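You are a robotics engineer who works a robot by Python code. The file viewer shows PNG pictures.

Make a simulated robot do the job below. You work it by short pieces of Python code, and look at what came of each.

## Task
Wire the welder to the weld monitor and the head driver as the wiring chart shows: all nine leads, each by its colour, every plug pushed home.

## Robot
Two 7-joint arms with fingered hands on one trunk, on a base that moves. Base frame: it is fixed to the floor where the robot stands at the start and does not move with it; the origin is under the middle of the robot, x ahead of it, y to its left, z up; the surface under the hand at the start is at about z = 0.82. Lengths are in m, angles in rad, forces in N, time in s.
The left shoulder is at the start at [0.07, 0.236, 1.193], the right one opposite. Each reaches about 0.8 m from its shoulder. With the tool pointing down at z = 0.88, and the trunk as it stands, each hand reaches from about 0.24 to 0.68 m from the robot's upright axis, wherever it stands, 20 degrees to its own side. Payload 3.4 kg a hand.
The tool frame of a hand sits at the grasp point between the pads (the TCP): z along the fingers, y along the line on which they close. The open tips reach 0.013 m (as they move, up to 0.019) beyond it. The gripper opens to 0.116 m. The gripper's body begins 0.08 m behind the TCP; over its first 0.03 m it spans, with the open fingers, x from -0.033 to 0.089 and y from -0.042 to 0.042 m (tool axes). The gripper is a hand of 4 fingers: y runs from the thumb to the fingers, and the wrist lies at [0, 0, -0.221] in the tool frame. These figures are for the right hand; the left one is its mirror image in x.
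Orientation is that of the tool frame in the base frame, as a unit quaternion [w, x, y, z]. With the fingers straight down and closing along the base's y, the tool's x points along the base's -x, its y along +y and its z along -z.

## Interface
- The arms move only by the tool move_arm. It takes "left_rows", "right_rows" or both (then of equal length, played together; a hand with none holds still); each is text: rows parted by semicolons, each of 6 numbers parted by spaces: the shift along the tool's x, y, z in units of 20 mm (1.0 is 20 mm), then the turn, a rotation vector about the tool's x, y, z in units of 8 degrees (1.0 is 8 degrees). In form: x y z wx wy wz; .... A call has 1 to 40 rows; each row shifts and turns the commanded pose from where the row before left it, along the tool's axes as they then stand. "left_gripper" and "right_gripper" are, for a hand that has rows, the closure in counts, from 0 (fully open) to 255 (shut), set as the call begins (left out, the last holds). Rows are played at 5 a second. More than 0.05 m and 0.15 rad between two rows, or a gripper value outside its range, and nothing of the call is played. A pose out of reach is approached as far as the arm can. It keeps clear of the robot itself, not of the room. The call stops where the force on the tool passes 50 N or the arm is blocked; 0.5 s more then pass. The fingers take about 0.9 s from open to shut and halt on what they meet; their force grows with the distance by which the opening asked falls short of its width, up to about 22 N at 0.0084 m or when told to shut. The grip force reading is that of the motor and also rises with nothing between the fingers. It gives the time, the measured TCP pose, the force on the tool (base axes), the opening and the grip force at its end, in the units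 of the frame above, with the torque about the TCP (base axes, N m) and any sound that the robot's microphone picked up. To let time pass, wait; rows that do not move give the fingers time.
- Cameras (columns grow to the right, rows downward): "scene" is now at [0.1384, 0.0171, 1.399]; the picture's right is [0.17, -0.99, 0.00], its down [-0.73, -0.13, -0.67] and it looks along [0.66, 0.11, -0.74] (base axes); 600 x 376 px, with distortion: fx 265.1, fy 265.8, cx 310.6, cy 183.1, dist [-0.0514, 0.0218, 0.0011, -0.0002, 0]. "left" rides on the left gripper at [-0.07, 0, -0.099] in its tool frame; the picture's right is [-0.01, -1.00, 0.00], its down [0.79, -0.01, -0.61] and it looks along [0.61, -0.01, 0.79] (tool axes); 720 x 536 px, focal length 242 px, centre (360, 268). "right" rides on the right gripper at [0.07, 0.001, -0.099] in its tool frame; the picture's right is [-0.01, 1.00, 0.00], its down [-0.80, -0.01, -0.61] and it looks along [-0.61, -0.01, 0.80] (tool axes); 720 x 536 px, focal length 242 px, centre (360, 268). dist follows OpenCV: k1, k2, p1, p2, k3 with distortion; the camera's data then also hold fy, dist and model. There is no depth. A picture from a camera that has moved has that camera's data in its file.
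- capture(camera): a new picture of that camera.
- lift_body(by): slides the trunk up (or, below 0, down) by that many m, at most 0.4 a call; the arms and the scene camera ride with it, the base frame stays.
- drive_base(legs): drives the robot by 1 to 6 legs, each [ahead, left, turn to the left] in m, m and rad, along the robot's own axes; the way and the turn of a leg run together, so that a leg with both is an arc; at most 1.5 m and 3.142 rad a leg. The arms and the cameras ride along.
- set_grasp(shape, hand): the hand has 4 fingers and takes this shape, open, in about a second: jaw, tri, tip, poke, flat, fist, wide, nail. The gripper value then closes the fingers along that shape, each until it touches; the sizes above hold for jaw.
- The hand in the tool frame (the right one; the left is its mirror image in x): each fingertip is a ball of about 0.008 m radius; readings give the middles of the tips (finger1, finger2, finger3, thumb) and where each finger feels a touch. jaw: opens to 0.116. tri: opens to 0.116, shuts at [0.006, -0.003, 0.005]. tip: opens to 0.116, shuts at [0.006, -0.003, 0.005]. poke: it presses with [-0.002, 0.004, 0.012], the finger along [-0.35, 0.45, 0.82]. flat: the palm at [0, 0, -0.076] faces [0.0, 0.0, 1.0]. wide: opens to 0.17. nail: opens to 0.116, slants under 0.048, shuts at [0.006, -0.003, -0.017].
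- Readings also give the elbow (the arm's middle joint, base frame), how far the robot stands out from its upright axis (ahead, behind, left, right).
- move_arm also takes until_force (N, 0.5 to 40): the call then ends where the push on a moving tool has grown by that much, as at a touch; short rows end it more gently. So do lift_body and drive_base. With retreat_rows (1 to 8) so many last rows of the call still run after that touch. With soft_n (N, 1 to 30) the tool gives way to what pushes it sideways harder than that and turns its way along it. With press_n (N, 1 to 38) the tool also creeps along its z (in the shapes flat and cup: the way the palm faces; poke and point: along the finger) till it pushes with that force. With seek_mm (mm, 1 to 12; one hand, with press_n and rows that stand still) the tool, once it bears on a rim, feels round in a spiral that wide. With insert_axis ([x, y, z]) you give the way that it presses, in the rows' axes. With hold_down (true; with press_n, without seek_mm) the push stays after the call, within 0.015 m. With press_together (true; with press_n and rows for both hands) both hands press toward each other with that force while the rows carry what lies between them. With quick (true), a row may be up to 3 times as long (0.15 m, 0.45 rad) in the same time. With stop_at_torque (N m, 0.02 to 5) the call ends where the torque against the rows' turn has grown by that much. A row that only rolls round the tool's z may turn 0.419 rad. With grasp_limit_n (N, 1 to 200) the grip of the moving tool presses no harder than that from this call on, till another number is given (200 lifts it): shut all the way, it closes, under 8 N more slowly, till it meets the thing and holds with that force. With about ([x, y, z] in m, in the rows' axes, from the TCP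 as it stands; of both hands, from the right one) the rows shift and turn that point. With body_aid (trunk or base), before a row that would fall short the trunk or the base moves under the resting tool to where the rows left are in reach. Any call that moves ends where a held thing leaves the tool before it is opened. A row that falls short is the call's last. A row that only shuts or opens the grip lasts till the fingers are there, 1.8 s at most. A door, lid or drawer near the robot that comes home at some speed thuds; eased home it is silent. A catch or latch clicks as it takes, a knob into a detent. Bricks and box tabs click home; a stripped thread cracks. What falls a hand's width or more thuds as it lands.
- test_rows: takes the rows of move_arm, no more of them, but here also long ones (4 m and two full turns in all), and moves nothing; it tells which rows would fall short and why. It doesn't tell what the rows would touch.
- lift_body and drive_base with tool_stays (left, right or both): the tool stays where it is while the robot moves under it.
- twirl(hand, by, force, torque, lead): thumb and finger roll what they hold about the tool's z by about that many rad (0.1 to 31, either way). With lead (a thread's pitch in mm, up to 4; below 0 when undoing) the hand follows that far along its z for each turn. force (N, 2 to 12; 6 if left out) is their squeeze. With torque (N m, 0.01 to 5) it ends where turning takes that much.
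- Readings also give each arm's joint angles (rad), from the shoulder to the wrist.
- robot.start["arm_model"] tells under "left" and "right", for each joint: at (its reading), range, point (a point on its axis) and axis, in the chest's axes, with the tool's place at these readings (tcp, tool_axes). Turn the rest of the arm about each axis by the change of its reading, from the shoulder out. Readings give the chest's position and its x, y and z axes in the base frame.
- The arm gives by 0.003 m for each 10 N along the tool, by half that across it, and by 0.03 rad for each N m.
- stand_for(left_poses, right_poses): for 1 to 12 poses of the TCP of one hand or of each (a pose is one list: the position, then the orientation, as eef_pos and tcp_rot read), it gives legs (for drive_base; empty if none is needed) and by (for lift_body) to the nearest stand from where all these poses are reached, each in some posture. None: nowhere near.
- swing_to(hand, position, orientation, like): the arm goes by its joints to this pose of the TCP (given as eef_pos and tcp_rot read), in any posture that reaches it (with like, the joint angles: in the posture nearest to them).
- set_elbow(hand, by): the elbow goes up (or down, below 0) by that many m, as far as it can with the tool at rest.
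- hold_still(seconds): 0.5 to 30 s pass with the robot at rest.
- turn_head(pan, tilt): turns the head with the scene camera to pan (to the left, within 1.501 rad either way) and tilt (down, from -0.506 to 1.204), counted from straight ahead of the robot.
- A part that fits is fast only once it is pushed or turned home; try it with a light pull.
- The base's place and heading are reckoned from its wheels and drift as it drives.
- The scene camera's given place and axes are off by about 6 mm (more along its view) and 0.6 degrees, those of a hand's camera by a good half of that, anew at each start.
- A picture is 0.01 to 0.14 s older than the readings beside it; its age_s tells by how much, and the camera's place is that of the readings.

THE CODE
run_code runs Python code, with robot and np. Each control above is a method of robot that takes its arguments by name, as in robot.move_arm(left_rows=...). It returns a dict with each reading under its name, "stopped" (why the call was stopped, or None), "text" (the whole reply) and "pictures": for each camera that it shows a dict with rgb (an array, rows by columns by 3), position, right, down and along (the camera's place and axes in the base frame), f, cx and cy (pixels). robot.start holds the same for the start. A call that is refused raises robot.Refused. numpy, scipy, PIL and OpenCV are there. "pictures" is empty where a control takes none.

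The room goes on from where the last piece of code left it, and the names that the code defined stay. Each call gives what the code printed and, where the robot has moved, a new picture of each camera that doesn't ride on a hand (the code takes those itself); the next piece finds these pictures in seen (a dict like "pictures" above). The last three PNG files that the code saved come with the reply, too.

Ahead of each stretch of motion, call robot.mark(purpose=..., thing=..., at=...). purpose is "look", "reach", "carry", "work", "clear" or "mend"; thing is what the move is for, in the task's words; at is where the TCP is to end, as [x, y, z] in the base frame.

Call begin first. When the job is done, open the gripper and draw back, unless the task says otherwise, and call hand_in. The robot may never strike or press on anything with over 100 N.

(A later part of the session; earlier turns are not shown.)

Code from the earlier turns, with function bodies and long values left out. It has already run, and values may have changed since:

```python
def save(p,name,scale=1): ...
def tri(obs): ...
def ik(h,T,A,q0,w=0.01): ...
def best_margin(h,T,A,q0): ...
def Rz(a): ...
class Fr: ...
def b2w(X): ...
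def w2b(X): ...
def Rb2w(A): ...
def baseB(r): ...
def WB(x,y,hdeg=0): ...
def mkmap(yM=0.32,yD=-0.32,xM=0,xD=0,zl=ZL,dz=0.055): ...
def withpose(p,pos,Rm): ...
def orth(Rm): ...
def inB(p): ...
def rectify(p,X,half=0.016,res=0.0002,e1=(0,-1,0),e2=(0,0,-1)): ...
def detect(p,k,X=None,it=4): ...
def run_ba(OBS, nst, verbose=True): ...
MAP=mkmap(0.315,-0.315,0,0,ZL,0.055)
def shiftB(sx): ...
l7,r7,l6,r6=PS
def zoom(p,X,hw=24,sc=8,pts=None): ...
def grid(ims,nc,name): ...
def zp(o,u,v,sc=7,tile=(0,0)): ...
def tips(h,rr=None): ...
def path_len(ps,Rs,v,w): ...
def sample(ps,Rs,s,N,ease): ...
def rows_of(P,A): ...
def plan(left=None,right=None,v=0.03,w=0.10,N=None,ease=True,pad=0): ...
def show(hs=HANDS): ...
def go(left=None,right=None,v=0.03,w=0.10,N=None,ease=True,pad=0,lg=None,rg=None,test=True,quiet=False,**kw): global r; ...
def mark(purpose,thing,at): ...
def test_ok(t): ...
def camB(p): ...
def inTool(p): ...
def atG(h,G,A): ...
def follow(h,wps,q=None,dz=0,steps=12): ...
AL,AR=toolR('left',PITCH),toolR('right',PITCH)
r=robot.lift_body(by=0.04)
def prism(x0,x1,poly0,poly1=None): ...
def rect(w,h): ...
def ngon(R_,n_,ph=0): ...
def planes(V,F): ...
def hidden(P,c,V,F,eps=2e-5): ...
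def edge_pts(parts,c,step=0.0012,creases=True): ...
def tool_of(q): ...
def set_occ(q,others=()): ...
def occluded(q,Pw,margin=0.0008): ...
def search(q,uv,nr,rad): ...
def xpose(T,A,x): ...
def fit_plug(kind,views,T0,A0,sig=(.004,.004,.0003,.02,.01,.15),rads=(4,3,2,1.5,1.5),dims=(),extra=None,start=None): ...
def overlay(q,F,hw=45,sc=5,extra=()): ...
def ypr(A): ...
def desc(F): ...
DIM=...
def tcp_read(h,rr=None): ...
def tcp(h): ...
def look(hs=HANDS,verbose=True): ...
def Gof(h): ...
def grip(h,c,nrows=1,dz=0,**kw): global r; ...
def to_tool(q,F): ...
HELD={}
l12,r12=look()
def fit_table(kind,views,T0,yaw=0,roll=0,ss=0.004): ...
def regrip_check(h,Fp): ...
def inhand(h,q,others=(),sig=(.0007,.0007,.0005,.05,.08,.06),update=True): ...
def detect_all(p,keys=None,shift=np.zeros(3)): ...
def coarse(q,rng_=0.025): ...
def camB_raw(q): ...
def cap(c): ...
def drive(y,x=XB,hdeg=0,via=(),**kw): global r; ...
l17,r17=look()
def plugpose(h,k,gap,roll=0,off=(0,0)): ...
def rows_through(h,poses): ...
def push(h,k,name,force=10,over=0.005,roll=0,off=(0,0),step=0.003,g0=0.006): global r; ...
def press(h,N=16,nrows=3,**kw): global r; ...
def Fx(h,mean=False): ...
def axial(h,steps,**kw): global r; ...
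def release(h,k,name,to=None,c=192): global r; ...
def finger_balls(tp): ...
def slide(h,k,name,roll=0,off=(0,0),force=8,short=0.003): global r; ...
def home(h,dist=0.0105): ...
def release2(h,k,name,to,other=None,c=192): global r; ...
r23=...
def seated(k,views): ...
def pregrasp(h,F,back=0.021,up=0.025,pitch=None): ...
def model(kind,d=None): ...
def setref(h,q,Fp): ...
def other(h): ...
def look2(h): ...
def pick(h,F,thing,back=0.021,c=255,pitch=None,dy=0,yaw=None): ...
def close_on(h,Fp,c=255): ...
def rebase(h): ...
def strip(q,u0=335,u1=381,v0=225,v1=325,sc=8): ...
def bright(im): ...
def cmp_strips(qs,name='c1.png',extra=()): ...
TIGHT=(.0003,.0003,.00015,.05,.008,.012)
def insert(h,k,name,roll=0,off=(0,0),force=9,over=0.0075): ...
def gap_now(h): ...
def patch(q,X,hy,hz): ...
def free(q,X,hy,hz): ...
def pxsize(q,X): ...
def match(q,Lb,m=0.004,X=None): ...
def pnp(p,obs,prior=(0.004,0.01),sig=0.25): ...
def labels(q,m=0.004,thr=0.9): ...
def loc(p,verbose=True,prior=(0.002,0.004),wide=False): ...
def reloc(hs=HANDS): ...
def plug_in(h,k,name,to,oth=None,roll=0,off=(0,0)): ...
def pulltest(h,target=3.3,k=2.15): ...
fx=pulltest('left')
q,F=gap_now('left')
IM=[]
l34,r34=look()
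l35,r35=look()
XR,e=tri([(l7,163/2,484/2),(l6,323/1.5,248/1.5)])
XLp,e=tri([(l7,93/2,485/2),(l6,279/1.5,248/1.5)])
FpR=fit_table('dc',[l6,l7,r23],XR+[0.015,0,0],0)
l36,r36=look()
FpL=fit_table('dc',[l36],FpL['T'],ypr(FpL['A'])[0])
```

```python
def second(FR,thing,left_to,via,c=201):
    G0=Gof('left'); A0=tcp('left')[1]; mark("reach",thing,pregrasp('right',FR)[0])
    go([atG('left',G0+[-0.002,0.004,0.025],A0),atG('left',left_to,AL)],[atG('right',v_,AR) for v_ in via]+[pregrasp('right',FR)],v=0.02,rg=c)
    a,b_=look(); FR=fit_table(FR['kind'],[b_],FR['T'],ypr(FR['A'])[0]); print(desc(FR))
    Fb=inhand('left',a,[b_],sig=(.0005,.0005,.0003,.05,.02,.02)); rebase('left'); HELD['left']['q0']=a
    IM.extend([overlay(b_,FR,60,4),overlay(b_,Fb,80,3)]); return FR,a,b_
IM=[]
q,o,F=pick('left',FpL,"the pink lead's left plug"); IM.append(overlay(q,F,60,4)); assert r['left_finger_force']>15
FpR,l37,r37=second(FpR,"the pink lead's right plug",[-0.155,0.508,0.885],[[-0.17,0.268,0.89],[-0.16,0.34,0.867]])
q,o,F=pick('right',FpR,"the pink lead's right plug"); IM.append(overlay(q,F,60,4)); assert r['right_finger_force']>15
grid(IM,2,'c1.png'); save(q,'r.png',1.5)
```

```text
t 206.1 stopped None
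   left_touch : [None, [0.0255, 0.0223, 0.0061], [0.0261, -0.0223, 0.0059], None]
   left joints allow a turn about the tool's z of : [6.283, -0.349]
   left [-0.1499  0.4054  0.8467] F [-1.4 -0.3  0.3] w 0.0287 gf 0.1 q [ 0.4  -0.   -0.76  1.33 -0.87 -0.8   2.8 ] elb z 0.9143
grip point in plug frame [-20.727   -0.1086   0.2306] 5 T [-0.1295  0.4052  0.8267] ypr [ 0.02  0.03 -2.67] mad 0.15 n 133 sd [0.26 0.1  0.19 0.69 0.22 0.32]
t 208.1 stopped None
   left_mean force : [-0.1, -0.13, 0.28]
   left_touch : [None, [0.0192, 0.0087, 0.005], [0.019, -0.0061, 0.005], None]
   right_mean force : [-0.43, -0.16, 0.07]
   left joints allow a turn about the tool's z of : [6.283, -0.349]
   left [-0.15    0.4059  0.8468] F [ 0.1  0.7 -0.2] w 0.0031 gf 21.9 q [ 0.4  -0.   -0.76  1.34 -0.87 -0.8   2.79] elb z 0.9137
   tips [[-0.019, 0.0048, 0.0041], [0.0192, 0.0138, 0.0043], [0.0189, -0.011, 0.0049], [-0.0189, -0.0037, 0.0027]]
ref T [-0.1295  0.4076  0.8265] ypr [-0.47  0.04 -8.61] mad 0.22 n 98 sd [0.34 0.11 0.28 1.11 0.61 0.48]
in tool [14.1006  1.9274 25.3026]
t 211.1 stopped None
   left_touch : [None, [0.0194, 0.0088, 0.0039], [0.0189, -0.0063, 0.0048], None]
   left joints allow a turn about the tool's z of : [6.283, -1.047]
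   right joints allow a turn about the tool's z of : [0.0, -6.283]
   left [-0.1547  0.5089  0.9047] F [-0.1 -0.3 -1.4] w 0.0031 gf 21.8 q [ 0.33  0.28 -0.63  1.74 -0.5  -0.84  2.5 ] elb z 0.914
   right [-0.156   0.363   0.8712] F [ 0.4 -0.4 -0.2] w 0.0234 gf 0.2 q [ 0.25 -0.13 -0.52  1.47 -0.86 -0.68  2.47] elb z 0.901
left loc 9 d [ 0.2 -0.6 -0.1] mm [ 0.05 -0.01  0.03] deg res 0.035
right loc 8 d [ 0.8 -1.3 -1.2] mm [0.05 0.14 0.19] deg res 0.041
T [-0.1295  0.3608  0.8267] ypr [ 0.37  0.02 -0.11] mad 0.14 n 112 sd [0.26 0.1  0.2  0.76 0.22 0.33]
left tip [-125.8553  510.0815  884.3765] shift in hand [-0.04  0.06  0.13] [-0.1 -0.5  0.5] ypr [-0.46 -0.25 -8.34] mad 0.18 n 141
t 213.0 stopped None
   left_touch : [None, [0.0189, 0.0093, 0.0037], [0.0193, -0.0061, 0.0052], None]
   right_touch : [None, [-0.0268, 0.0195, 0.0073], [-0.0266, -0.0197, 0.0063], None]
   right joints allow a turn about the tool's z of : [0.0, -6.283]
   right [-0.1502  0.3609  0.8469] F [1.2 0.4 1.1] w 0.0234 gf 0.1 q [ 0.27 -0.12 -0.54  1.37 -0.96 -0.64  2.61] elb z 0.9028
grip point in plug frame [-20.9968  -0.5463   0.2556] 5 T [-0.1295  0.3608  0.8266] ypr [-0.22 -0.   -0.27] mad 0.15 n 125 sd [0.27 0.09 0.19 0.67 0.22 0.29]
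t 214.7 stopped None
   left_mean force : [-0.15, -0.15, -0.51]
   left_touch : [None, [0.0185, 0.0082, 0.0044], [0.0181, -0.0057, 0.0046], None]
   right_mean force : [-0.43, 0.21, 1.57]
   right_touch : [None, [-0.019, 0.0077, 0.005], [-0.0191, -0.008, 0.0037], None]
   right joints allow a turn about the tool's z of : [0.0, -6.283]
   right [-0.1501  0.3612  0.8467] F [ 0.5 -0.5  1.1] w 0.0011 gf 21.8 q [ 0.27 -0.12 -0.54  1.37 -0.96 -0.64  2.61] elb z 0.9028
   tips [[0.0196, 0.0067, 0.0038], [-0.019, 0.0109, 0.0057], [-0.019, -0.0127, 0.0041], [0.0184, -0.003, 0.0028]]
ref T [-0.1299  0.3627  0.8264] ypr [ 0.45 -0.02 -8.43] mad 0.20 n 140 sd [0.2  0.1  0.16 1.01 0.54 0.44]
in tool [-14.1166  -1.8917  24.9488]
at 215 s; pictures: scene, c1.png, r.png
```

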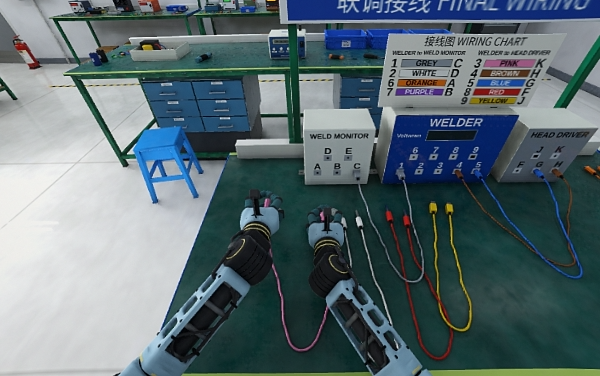

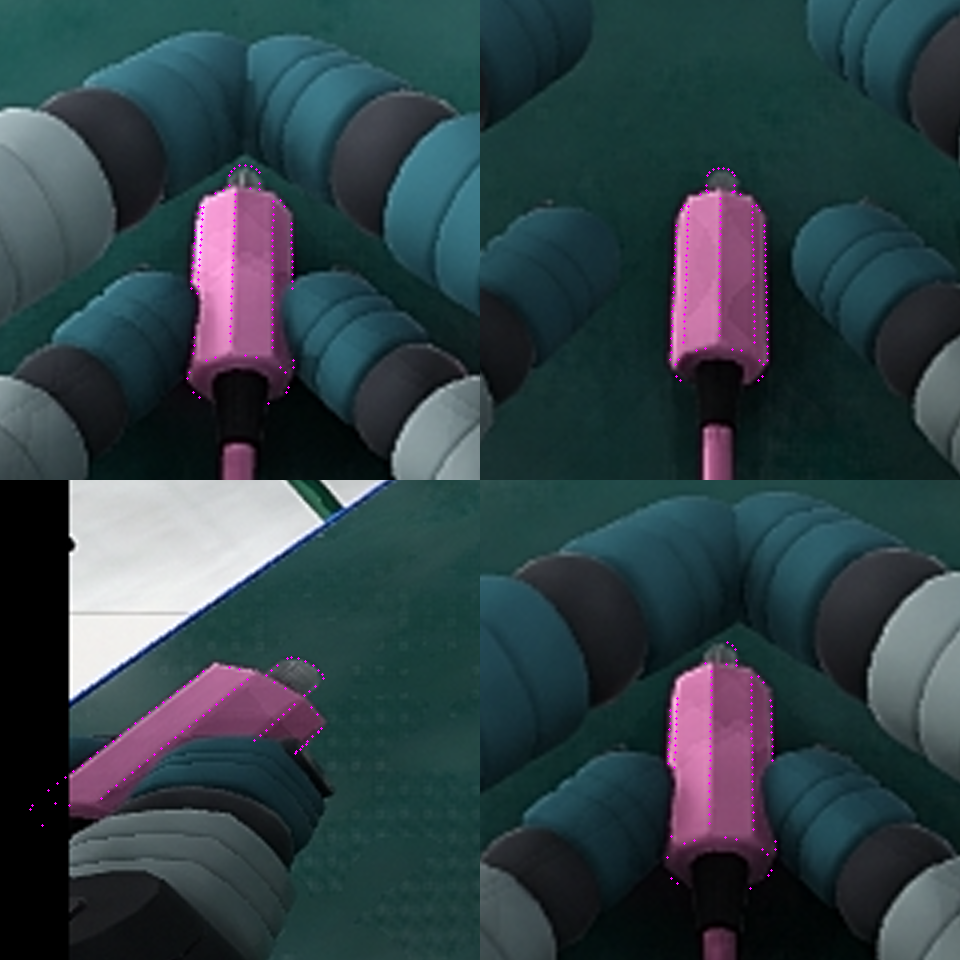

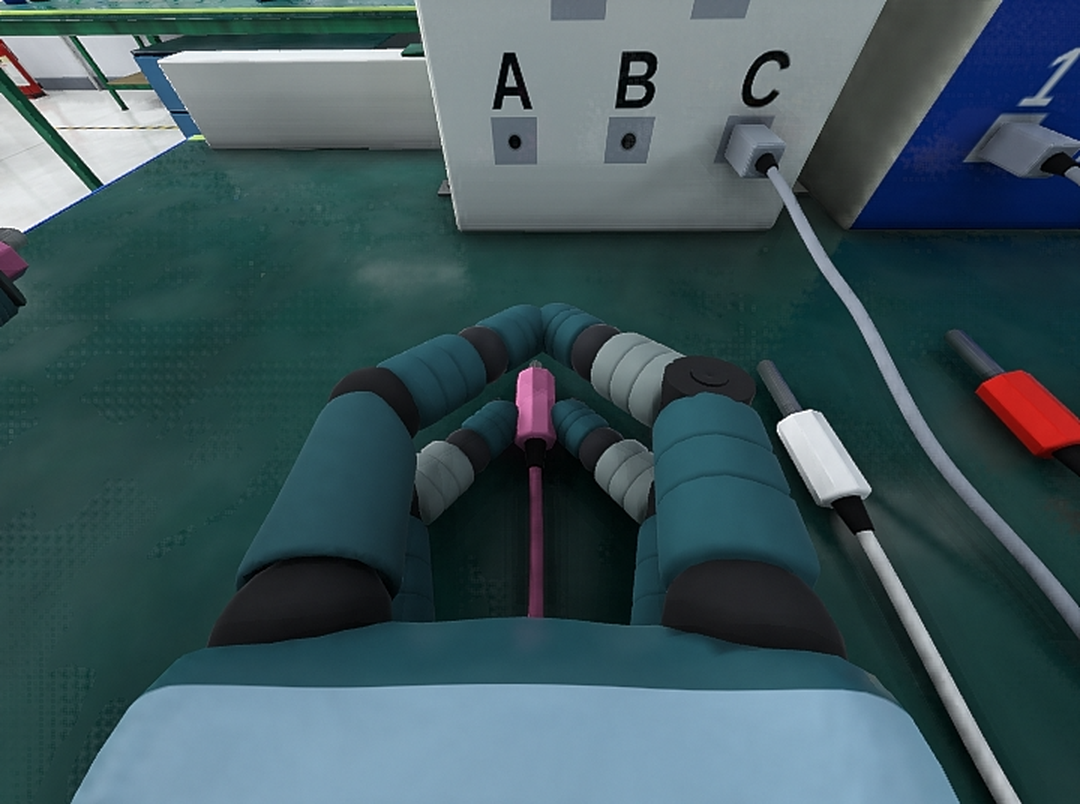

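```python
G0=Gof('right'); mark("carry","the pink lead",[-0.22,0.26,1.17])
go([atG('left',[-0.19,0.51,1.0],AL),atG('left',[-0.22,0.51,1.15],AL)],[atG('right',G0+[-0.003,0,0.03],AR),atG('right',[-0.19,0.355,1.0],AR),atG('right',[-0.22,0.27,1.15],AR)],v=0.03)
mark("carry","the pink lead",[-0.22,-0.295,1.17]); drive(-0.175); reloc()
wl=[atG('left',[-0.20,-0.065,1.09],AL),atG('left',[-0.09,-0.06,0.95],AL),atG('left',[-0.07,-0.035,0.89],AL),plugpose('left','3',0.012)]
wr=[atG('right',[-0.20,-0.32,1.10],AR),atG('right',[-0.10,-0.345,0.98],AR),atG('right',[-0.07,-0.345,0.94],AR),plugpose('right','K',0.012)]
mark("carry","the pink lead",wl[-1][0]); go(wl,wr,v=0.028)
l38,r38=look(); Fa=inhand('left',l38,sig=TIGHT); Fb=inhand('right',r38,sig=TIGHT)
cmp_strips([HELD['left']['q0'],l38,HELD['right']['q0'],r38],'c2.png'); save(l38,'l.png',1.5); save(r38,'r.png',1.5)
```

```text
t 217.9 stopped None
   left_touch : [None, [0.0181, 0.0091, 0.0036], [0.019, -0.0056, 0.0055], None]
   right_touch : [None, [-0.0189, 0.0072, 0.006], [-0.019, -0.0077, 0.0042], None]
   left joints allow a turn about the tool's z of : [6.283, -1.222]
   right joints allow a turn about the tool's z of : [0.349, -6.283]
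   left [-0.2182  0.5108  1.1695] F [ 0.5 -0.9 -0.2] w 0.0031 gf 21.8 q [ 0.75  0.19 -0.5   2.19 -0.12 -1.61  2.09] elb z 0.9752
   right [-0.2185  0.2687  1.1708] F [ 0.7 -0.2  0.2] w 0.0011 gf 22.1 q [ 0.62 -0.12 -0.36  2.19 -0.32 -1.55  1.8 ] elb z 0.9523
drive None [-0.7917 -0.1737  0.2558] {'left_touch': [None, [0.0192, 0.009, 0.005], [0.0183, -0.0062, 0.0046], None], 'right_touch': [None, [-0.019, 0.0076, 0.0056], [-0.019, -0.0072, 0.0039], None]}
left loc 7 d [ 4.7 -6.2  0.6] mm [ 0.13 -0.08 -0.27] deg res 0.038
right no landmarks
B shift [ 5.0049 -7.5799] -0.27 base [-0.7875 -0.1775 -0.0168]
t 235.5 stopped None
   left_touch : [None, [0.0192, 0.0092, 0.0049], [0.0196, -0.0059, 0.0043], None]
   right_touch : [None, [-0.0192, 0.0069, 0.0038], [-0.019, -0.0075, 0.0038], None]
   left joints allow a turn about the tool's z of : [6.283, -1.396]
   right joints allow a turn about the tool's z of : [0.698, -6.283]
   left [-0.039   0.0016  0.8905] F [ 0.8 -0.3 -0.1] w 0.0031 gf 22.1 q [ 0.61  0.23 -0.54  1.2  -0.37 -0.52  2.45] elb z 0.9509
   right [-0.0402 -0.3469  0.9452] F [-0.3 -0.3 -1. ] w 0.0012 gf 22.0 q [ 0.55 -0.   -0.22  1.33 -0.28 -0.59  1.96] elb z 0.9401
left loc 12 d [-1.1  1.3  1.3] mm [-0.02 -0.04  0.06] deg res 0.055
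right loc 4 d [-0.7  0.4 -0.4] mm [-0.06  0.08  0.01] deg res 0.039
left tip [-11.2103   2.7353 869.8879] shift in hand [ 0.26 -0.02  0.14] [ 0.2 -0.2 -0.1] ypr [-0.08 -0.28 -8.22] mad 0.37 n 64
right tip [ -12.262  -344.3584  924.8063] shift in hand [ 0.11 -0.01  0.01] [-1. -0. -0.] ypr [ 0.21 -0.13 -9.52] mad 0.13 n 55
at 236 s; pictures: scene, c2.png, l.png, r.png
```

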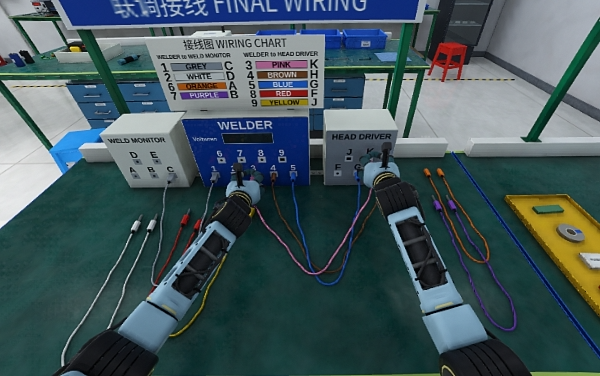

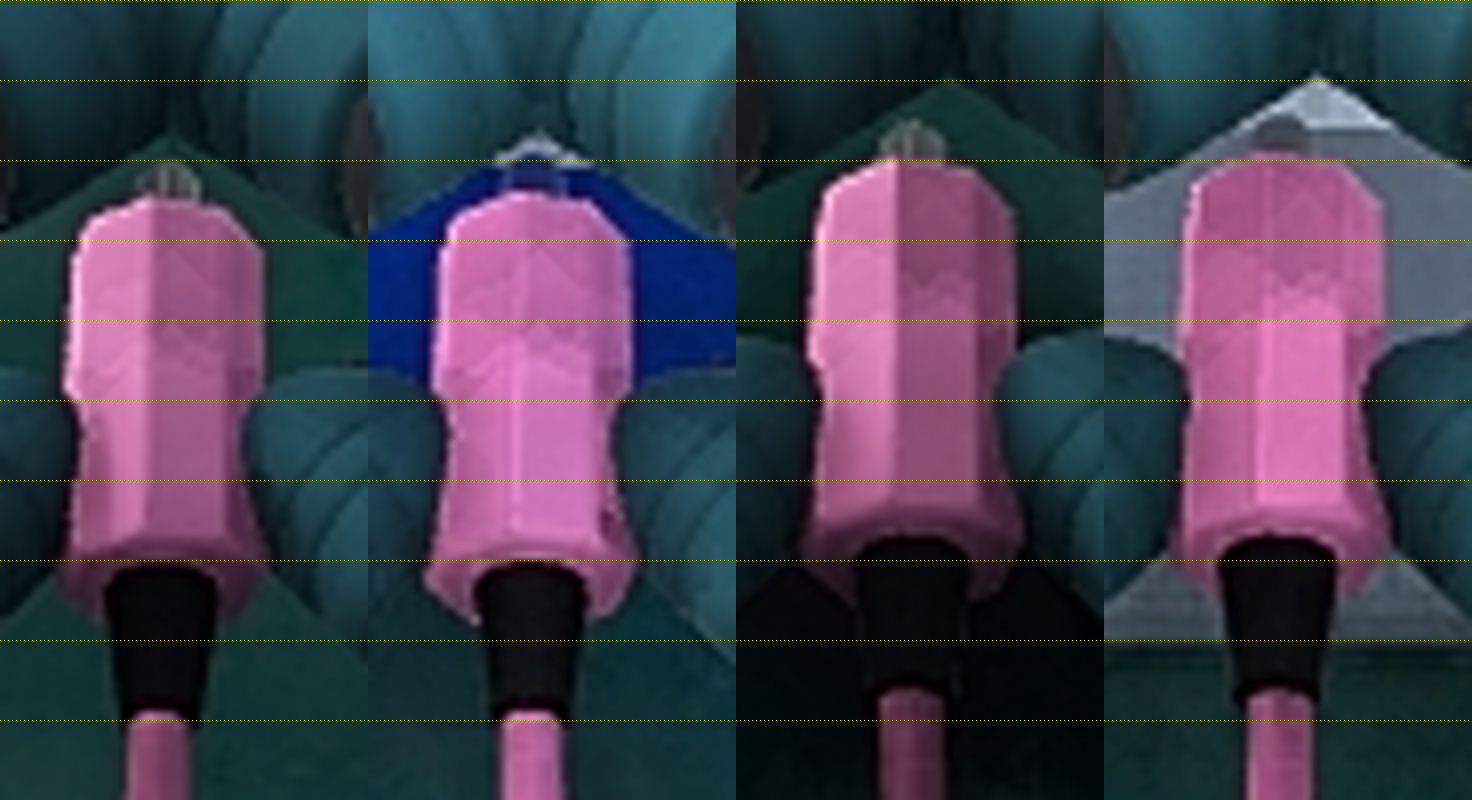

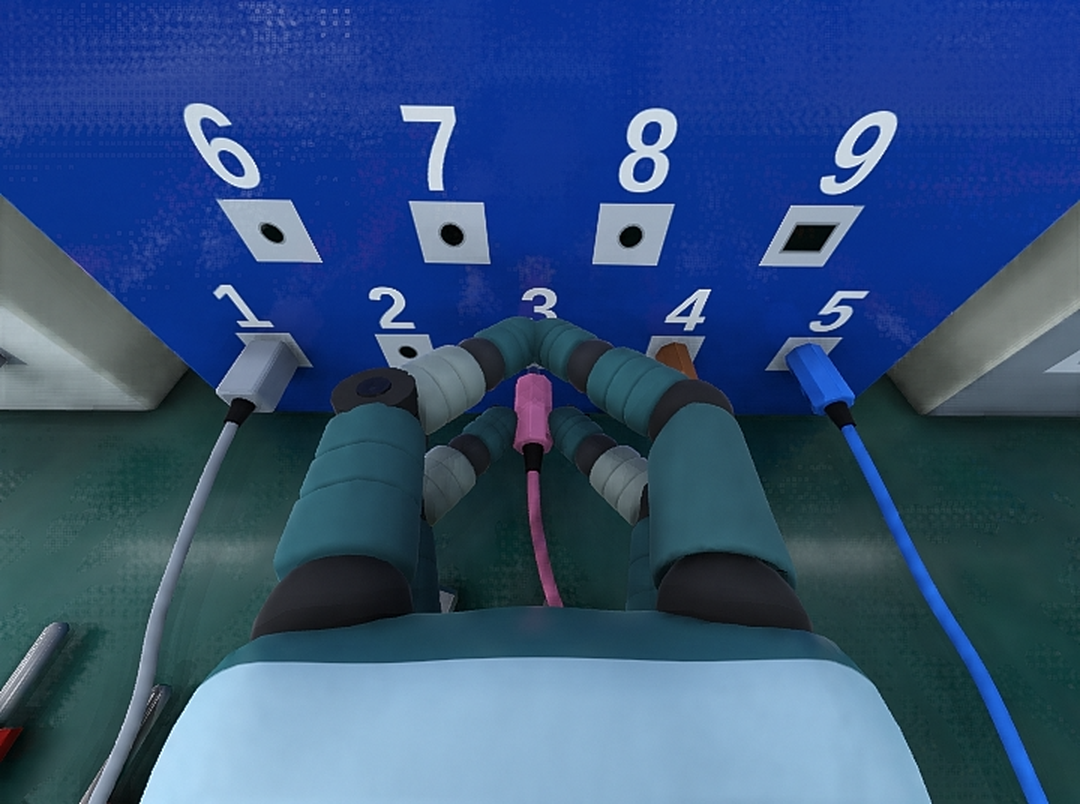

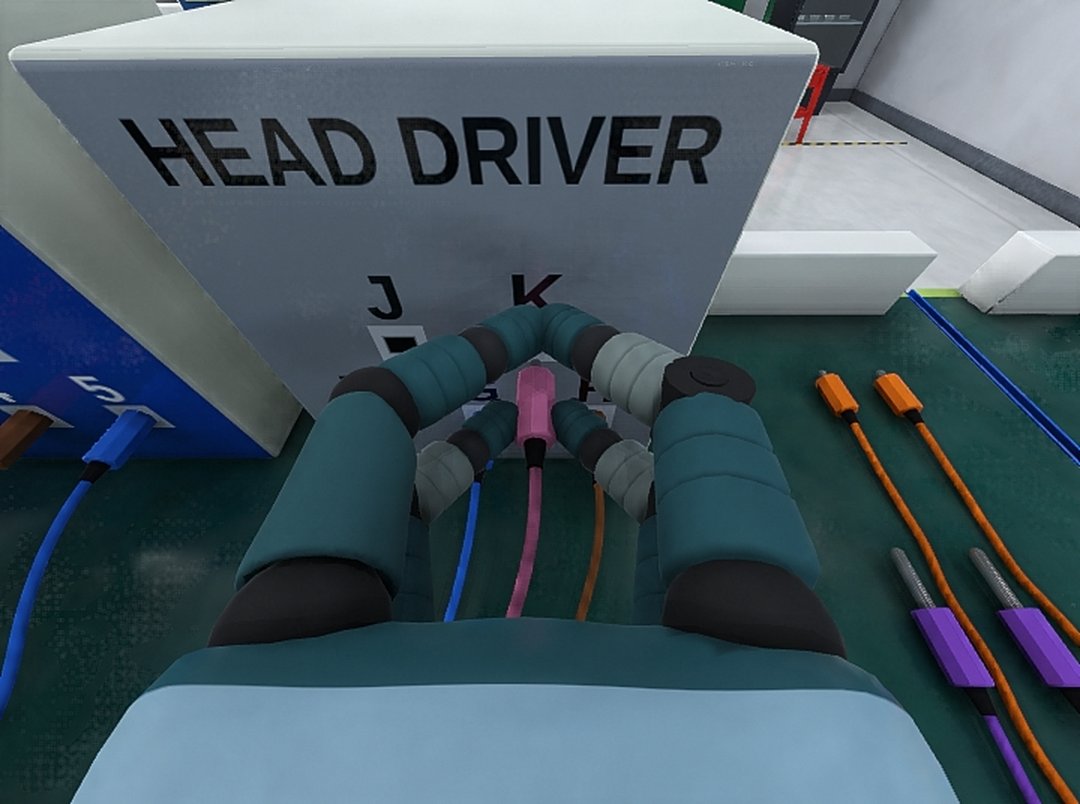

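```python
MED=(.0002,.0003,.00015,.05,.02,.015)
Fa=inhand('left',l38,sig=MED); IM=[]
plug_in('left','3',"the pink plug in socket 3",[atG('left',[-0.07,0.0,0.90],AL),atG('left',[-0.16,-0.04,0.95],AL)],off=(0,-0.0002))
l39,r39=look(); Fb=inhand('right',r39,sig=MED); IM.append(overlay(l39,seated('3',[l39]),60,4)); save(l39,'l.png',2)
plug_in('right','K',"the pink plug in socket K",[atG('right',[-0.07,-0.345,0.95],AR),atG('right',[-0.19,-0.30,0.97],AR)],[atG('left',[-0.19,-0.13,0.96],AL)],off=(0,-0.0002))
l40,r40=look(); IM.append(overlay(r40,seated('K',[l40,r40]),60,4)); grid(IM,2,'c1.png')
```

```text
left tip [-11.3596   2.7154 870.1672] shift in hand [ 0.11 -0.06  0.33] [ 0.7 -0.7 -0.2] ypr [-0.14 -0.8  -7.73] mad 0.31 n 66
t 237.4 stopped None
   left_touch : [None, [0.0188, 0.0096, 0.004], [0.0191, -0.0054, 0.0049], None]
   right_touch : [None, [-0.0189, 0.0065, 0.0038], [-0.0192, -0.0074, 0.0044], None]
   left joints allow a turn about the tool's z of : [6.283, -1.571]
   left [-0.0248 -0.0022  0.8891] F [-5.6 -0.  -0.2] w 0.0031 gf 22.0 q [ 0.68  0.19 -0.54  1.08 -0.36 -0.49  2.44] elb z 0.9598
   short of the aim by 3.5 mm
   depth 2.5 mm
t 238.7 stopped None
   left_touch : [None, [0.0189, 0.009, 0.0035], [0.0193, -0.0059, 0.0036], None]
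   right_touch : [None, [-0.0195, 0.0075, 0.0038], [-0.0187, -0.0078, 0.0037], None]
   left joints allow a turn about the tool's z of : [6.283, -1.571]
   heard : snap
   left [-0.0175 -0.0027  0.8882] F [-15.9   1.3   1.7] w 0.0034 gf 21.6 q [ 0.72  0.17 -0.54  1.01 -0.37 -0.46  2.44] elb z 0.968
t 239.6 stopped None
   left_touch : [None, [0.0185, 0.0095, 0.004], [0.0192, -0.0062, 0.0037], None]
   right_touch : [None, [-0.0199, 0.0064, 0.0038], [-0.0185, -0.0088, 0.0036], None]
   left joints allow a turn about the tool's z of : [6.283, -1.571]
   left [-0.0183 -0.0034  0.8883] F [1.6 1.1 1.1] w 0.0034 gf 21.3 q [ 0.69  0.18 -0.53  1.05 -0.37 -0.48  2.44] elb z 0.9651
   pull 1.6 N
left tip [  9.7977   0.2459 867.4563] shift in hand [0.91 0.39 0.01] [0.9 0.1 1.1] ypr [ 1.11  0.77 -7.4 ] mad 0.19 n 57
   body gap -0.8 mm 10
t 242.8 stopped None
   right_touch : [None, [-0.0194, 0.007, 0.0043], [-0.0186, -0.0078, 0.0043], None]
   left joints allow a turn about the tool's z of : [6.283, -1.222]
   left [-0.1597 -0.0405  0.9705] F [0.3 0.1 0. ] w 0.0297 gf 0.1 q [ 0.37  0.35 -0.57  1.92 -0.32 -0.99  2.36] elb z 0.9226
   right [-0.0398 -0.3461  0.9455] F [-1.  -0.6  0.8] w 0.0012 gf 21.9 q [ 0.55 -0.   -0.22  1.33 -0.28 -0.59  1.96] elb z 0.9401
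left loc 29 d [-1.4  0.1  0.4] mm [ 0.01 -0.07  0.06] deg res 0.045
right loc 4 d [ 0.   0.  -0.6] mm [-0.11  0.11  0.06] deg res 0.046
right tip [ -12.2369 -344.3038  925.2508] shift in hand [ 0.06 -0.05  0.24] [-0.8 -0.6 -0.1] ypr [ 0.24 -0.74 -9.29] mad 0.17 n 44
seated 3 gap 0.1 mm T [-0.0001 -0.0001  0.8686] ypr [ 0.79 -0.17 -8.33] mad 0.15 n 47 sd [0.74 0.28 0.39 3.63 1.08 0.74]
t 244.4 stopped None
   right_touch : [None, [-0.0189, 0.007, 0.0038], [-0.019, -0.0085, 0.0036], None]
   right joints allow a turn about the tool's z of : [0.873, -6.283]
   right [-0.0254 -0.347   0.9421] F [-5.5 -0.1 -0.4] w 0.0012 gf 21.8 q [ 0.62 -0.02 -0.2   1.22 -0.29 -0.56  1.96] elb z 0.9546
   short of the aim by 4.0 mm
   depth 2.0 mm
right tip [   3.5675 -345.0921  922.8988] shift in hand [ 0.45  0.04 -0.  ] [-0.2  0.  -0.2] ypr [-0.49  0.76 -8.13] mad 0.11 n 47
   body gap 5.4 mm 4
Traceback (most recent call last):
  File "code63", line 6, in <module>
    plug_in('right','K',"the pink plug in socket K",[atG('right',[-0.07,-0.345,0.95],AR),atG('right',[-0.19,-0.30,0.97],AR)],[atG('left',[-0.19,-0.13,0.96],AL)],off=(0,-0.0002))
    ~~~~~~~^^^^^^^^^^^^^^^^^^^^^^^^^^^^^^^^^^^^^^^^^^^^^^^^^^^^^^^^^^^^^^^^^^^^^^^^^^^^^^^^^^^^^^^^^^^^^^^^^^^^^^^^^^^^^^^^^^^^^^^^^^^^^^^^^^^^^^^^^^^^^^^^^^^^^^^^^^^^^^^^^^^^^^
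  File "code58", line 6, in plug_in
    save(q,'r.png',2); grid(IM,2,'c1.png'); raise RuntimeError('not confirmed: %s %s'%(ok,fx))
                                            ^^^^^^^^^^^^^^^^^^^^^^^^^^^^^^^^^^^^^^^^^^^^^^^^^^
RuntimeError: not confirmed: False 0
at 244 s; pictures: scene, l.png, r.png, c1.png
```

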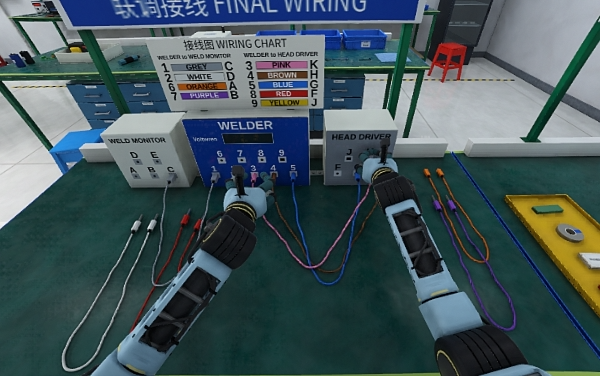

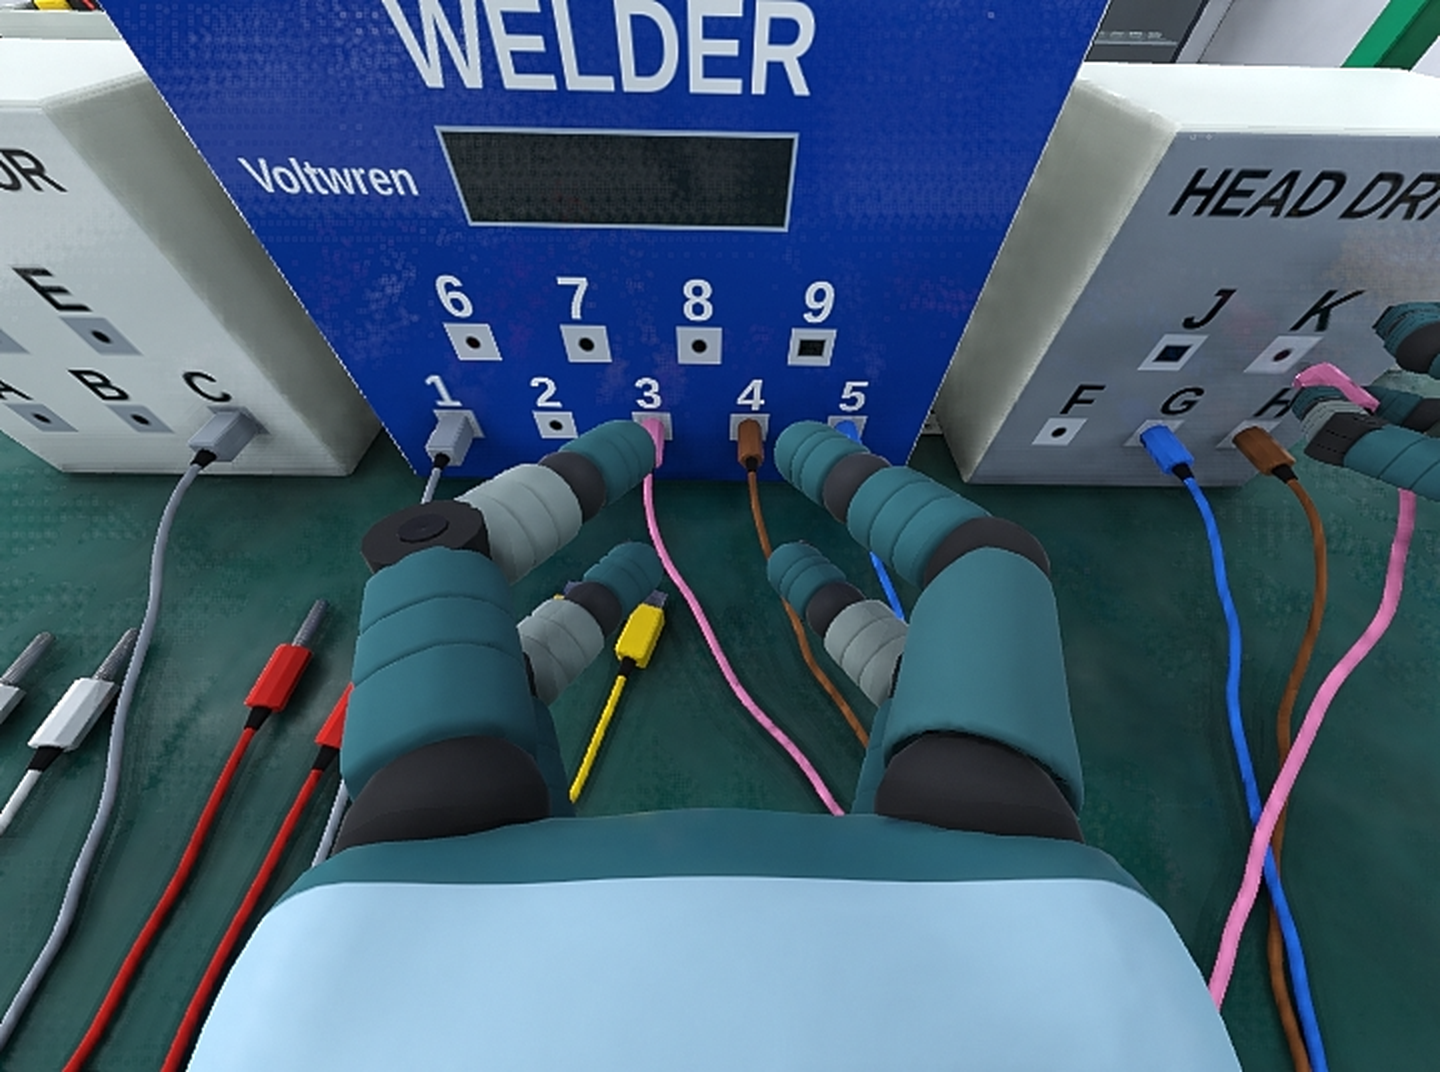

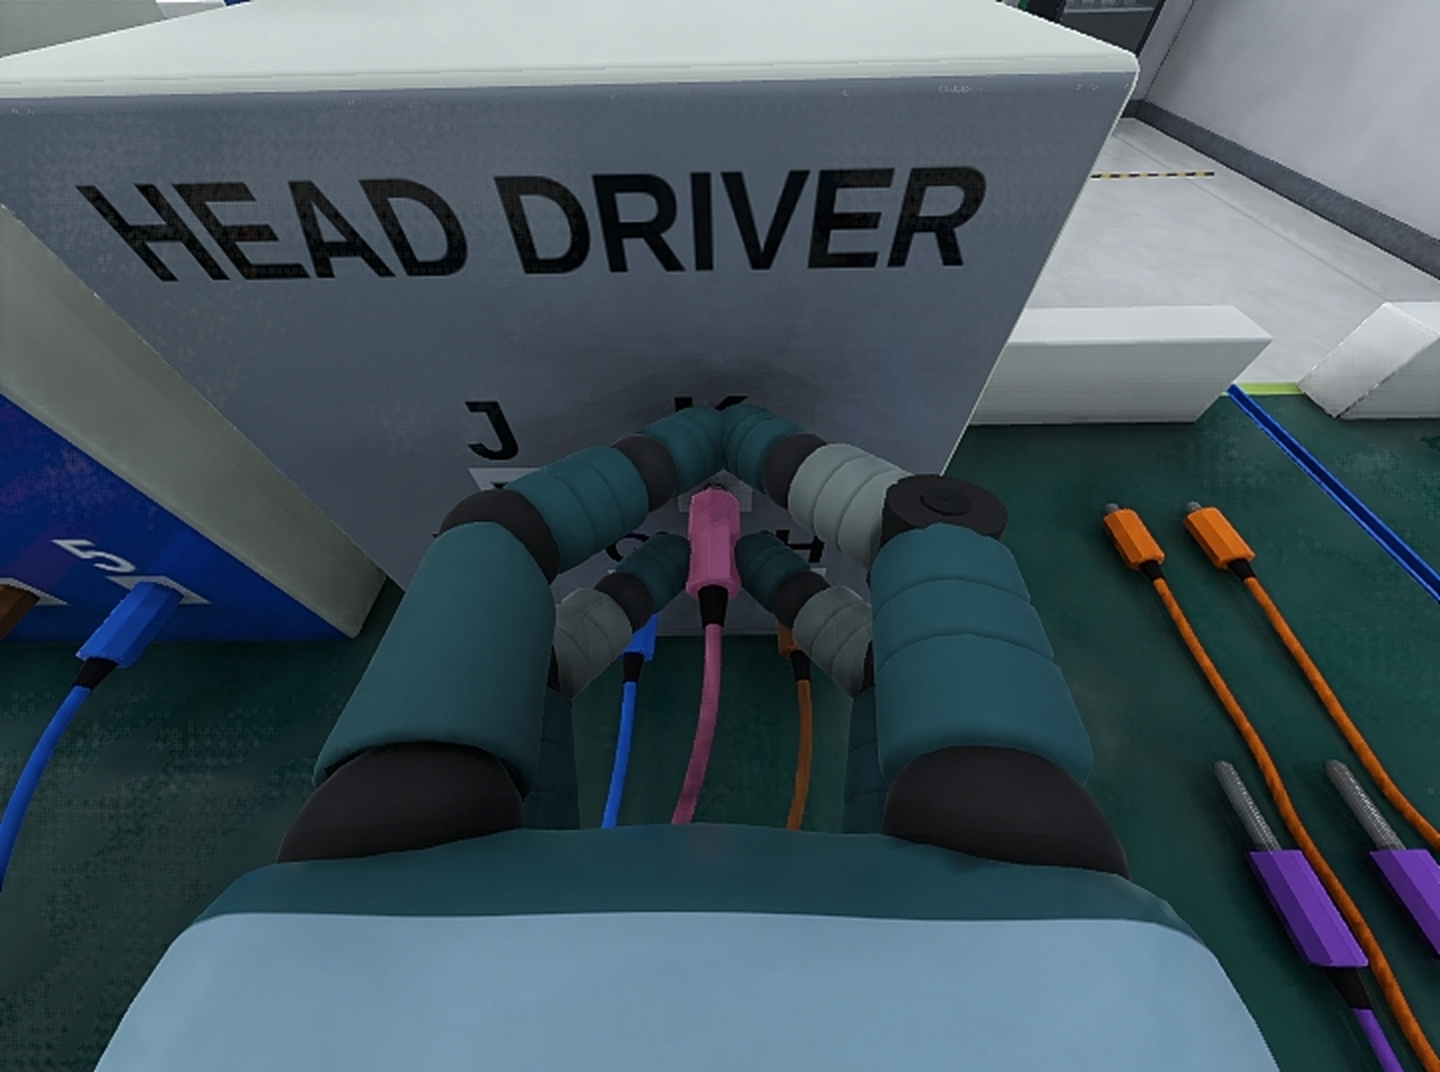

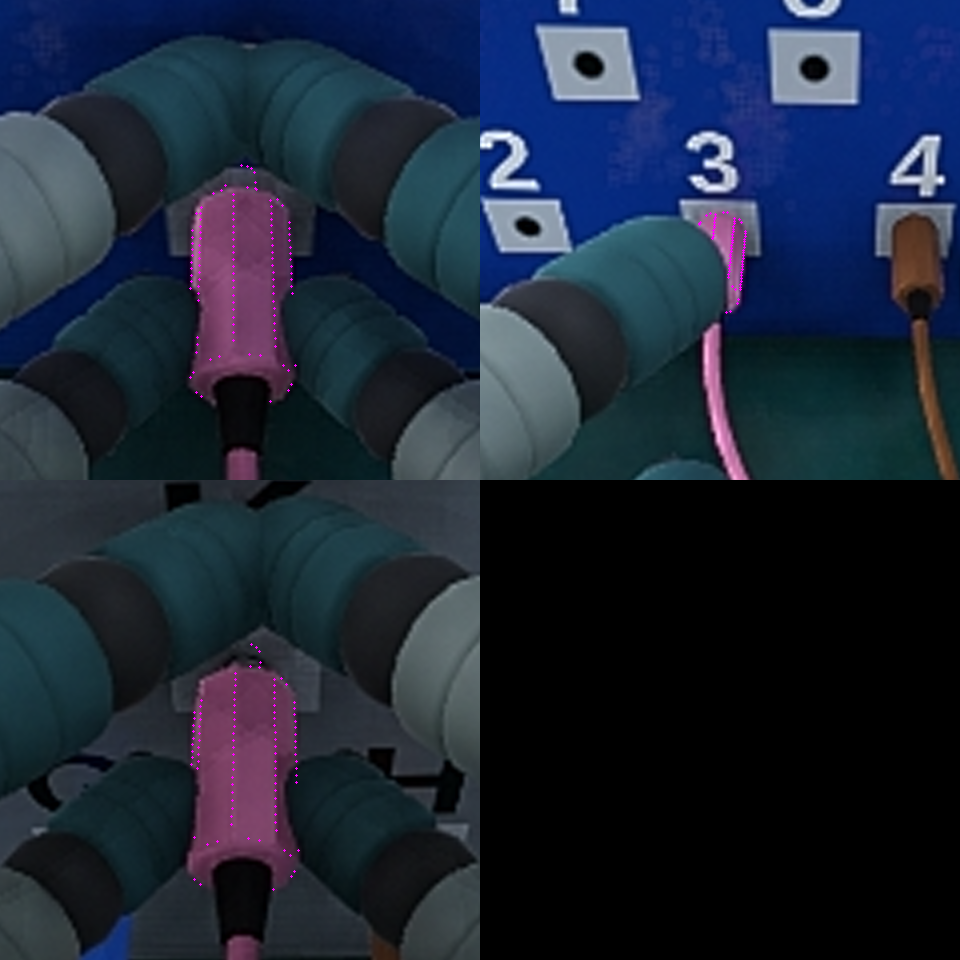

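```python
def insert(h,k,name,roll=0,off=(0,0),force=9,over=0.0075):
    tl=DIM[HELD[h]['kind']]['tl']; short=max(0.003,tl-0.011); lag=slide(h,k,name,roll,off,force,short); depth=tl-short-lag
    print('   depth %.1f mm'%(depth*1000))
    if depth<0.004:
        q,F=gap_now(h)
        if F['tip'][0]<0.002 or np.linalg.norm((F['tip']-MAP[k])[1:])>0.0018: return False
    d=(short+lag if r['stopped'] else short)+over; n_=int(np.ceil(max(d-0.009,0)/0.004))
    axial(h,([(d-0.009)/n_]*n_ if n_ else [])+[min(d,0.009)/3]*3+[0],until_force=24)
    return r.get('heard') is not None
def pulltest(h,target=3.6,k=2.1):
    for i in range(3):
        d=(target-Fx(h))/k/1000
        n_=max(1,int(np.ceil(d/0.003))); axial(h,[-d/n_]*n_+[0]); fx=Fx(h)
        if fx>1.5 or (not r['stopped'] and i>0): break
    print('   pull %.1f N'%fx); return fx
IM=[]; hd=home('right'); assert hd
fx=pulltest('right'); q,F=gap_now('right'); IM.append(overlay(q,F,60,4)); assert fx>1.5 and F['T'][0]>-0.0013
release2('right','K',"the pink plug in socket K",[atG('right',[-0.07,-0.345,0.95],AR),atG('right',[-0.19,-0.30,0.96],AR)],[atG('left',[-0.19,-0.13,0.95],AL)])
l40,r40=look(); IM.append(overlay(r40,seated('K',[l40,r40]),60,4)); grid(IM,2,'c1.png')
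```

```text
t 245.6 stopped None
   right_touch : [None, [-0.0193, 0.0072, 0.0044], [-0.0189, -0.0082, 0.0042], None]
   right joints allow a turn about the tool's z of : [0.873, -6.283]
   heard : snap
   right [-0.0192 -0.3451  0.9422] F [-16.7  -0.3  -2. ] w 0.0015 gf 21.8 q [ 0.66 -0.03 -0.2   1.15 -0.29 -0.55  1.97] elb z 0.9613
t 246.8 stopped None
   right_touch : [None, [-0.0199, 0.0076, 0.0042], [-0.0192, -0.0079, 0.0032], None]
   right joints allow a turn about the tool's z of : [0.873, -6.283]
   right [-0.0193 -0.3479  0.9429] F [3.7 0.4 0.7] w 0.0013 gf 21.4 q [ 0.63 -0.03 -0.2   1.2  -0.29 -0.56  1.96] elb z 0.9525
   pull 3.7 N
right tip [  10.6766 -343.7126  923.7247] shift in hand [ 1.13  0.07 -0.06] [-0.2  0.1 -0. ] ypr [-0.34  0.54 -8.05] mad 0.08 n 44
   body gap -1.7 mm 0
t 250.1 stopped None
   left joints allow a turn about the tool's z of : [6.283, -0.873]
   right joints allow a turn about the tool's z of : [0.175, -6.283]
   left [-0.1906 -0.1279  0.9698] F [-0.7 -0.2  0.2] w 0.0297 gf 0.2 q [ 0.38  0.16 -0.74  1.9  -0.55 -1.12  2.42] elb z 0.9137
   right [-0.1919 -0.3     0.9813] F [ 0.   0.  -0.3] w 0.0284 gf 0.0 q [ 0.13 -0.04 -0.35  2.04 -0.43 -0.94  1.93] elb z 0.8906
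left loc 26 d [-1.7 -0.3  0.3] mm [ 0.05 -0.05  0.09] deg res 0.047
right loc 23 d [-2.2 -0.2  0.5] mm [-0.02  0.06  0.13] deg res 0.038
seated K gap -0.0 mm T [ 0.     -0.345   0.9236] ypr [ 0.51 -0.26 -7.31] mad 0.18 n 199 sd [0.42 0.19 0.19 1.45 0.59 0.53]
at 250 s; pictures: scene, c1.png
```

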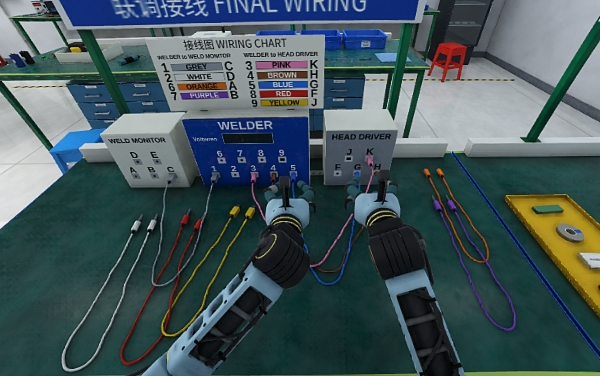

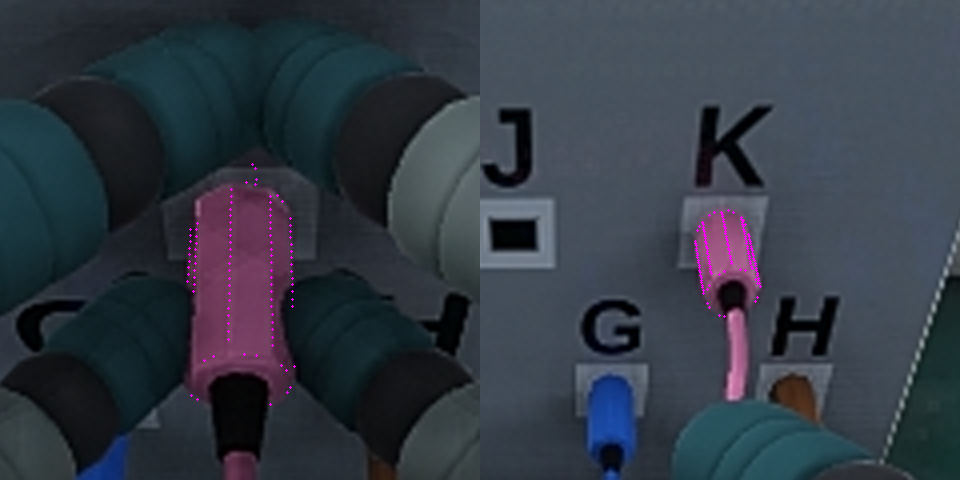

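```python
Xa,e=tri([(l6,511/1.5,249/1.5),(r6,202/1.5,245/1.5)]); Xb,e=tri([(l6,556/1.5,266/1.5),(r6,242/1.5,262/1.5)])
FrL=fit_table('jack',[l39,l12,l35],Xa+[0.015,0,0],0); FrR=fit_table('jack',[l6,l12,r6],Xb+[0.015,0,0],0); print(desc(FrL),desc(FrR),sep='\n')
mark("reach","the red lead's left plug",pregrasp('left',FrL)[0])
drive(0.15); reloc()
go([pregrasp('left',FrL)],[atG('right',[-0.19,0.025,0.895],AR)],v=0.022,lg=201,rg=201)
l41,r41=look(); FrL=fit_table('jack',[l41],FrL['T'],ypr(FrL['A'])[0]); print(desc(FrL))
save(l41,'l.png',2);save(r41,'r.png',2); grid([overlay(l41,FrL,60,5),overlay(l41,FrR,60,5),overlay(r41,FrR,60,5)],3,'c1.png')
```

```text
T [-0.1313  0.1791  0.8266] ypr [ 0.55 -0.1  -1.27] mad 0.23 n 486 sd [0.15 0.19 0.16 0.62 0.21 0.31]
T [-0.1491  0.1338  0.8265] ypr [-7.8  -0.08  0.36] mad 0.16 n 488 sd [0.17 0.1  0.11 0.7  0.2  0.25]
drive None [-0.793   0.1454  0.4989] {}
left loc 28 d [-1.5 -1.   1.3] mm [ 0.04 -0.03 -0.31] deg res 0.035
right loc 32 d [ 0.  -2.7  0.6] mm [-0.01 -0.02 -0.16] deg res 0.041
B shift [-1.1756 -2.7705] -0.2 base [-0.7937  0.1454  0.3008]
t 254.6 stopped None
   left joints allow a turn about the tool's z of : [6.283, -0.524]
   right joints allow a turn about the tool's z of : [0.175, -6.283]
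   left [-0.1566  0.1821  0.8722] F [-0.6 -0.3  0.5] w 0.0243 gf 0.1 q [ 0.4   0.08 -0.77  1.48 -0.75 -0.86  2.71] elb z 0.9137
   right [-0.1901  0.0258  0.9148] F [-0.   0.2 -0.1] w 0.0247 gf 0.1 q [ 0.04 -0.06 -0.33  1.9  -0.52 -0.71  2.03] elb z 0.8879
left loc 15 d [1.5 0.7 1. ] mm [ 0.13 -0.09 -0.12] deg res 0.056
right loc 22 d [-0.4 -0.8  0.8] mm [ 0.01  0.01 -0.04] deg res 0.043
T [-0.1314  0.1789  0.8267] ypr [ 0.11 -0.02 -1.5 ] mad 0.20 n 151 sd [0.24 0.07 0.19 0.8  0.22 0.22]
at 255 s; pictures: scene, l.png, r.png, c1.png
```

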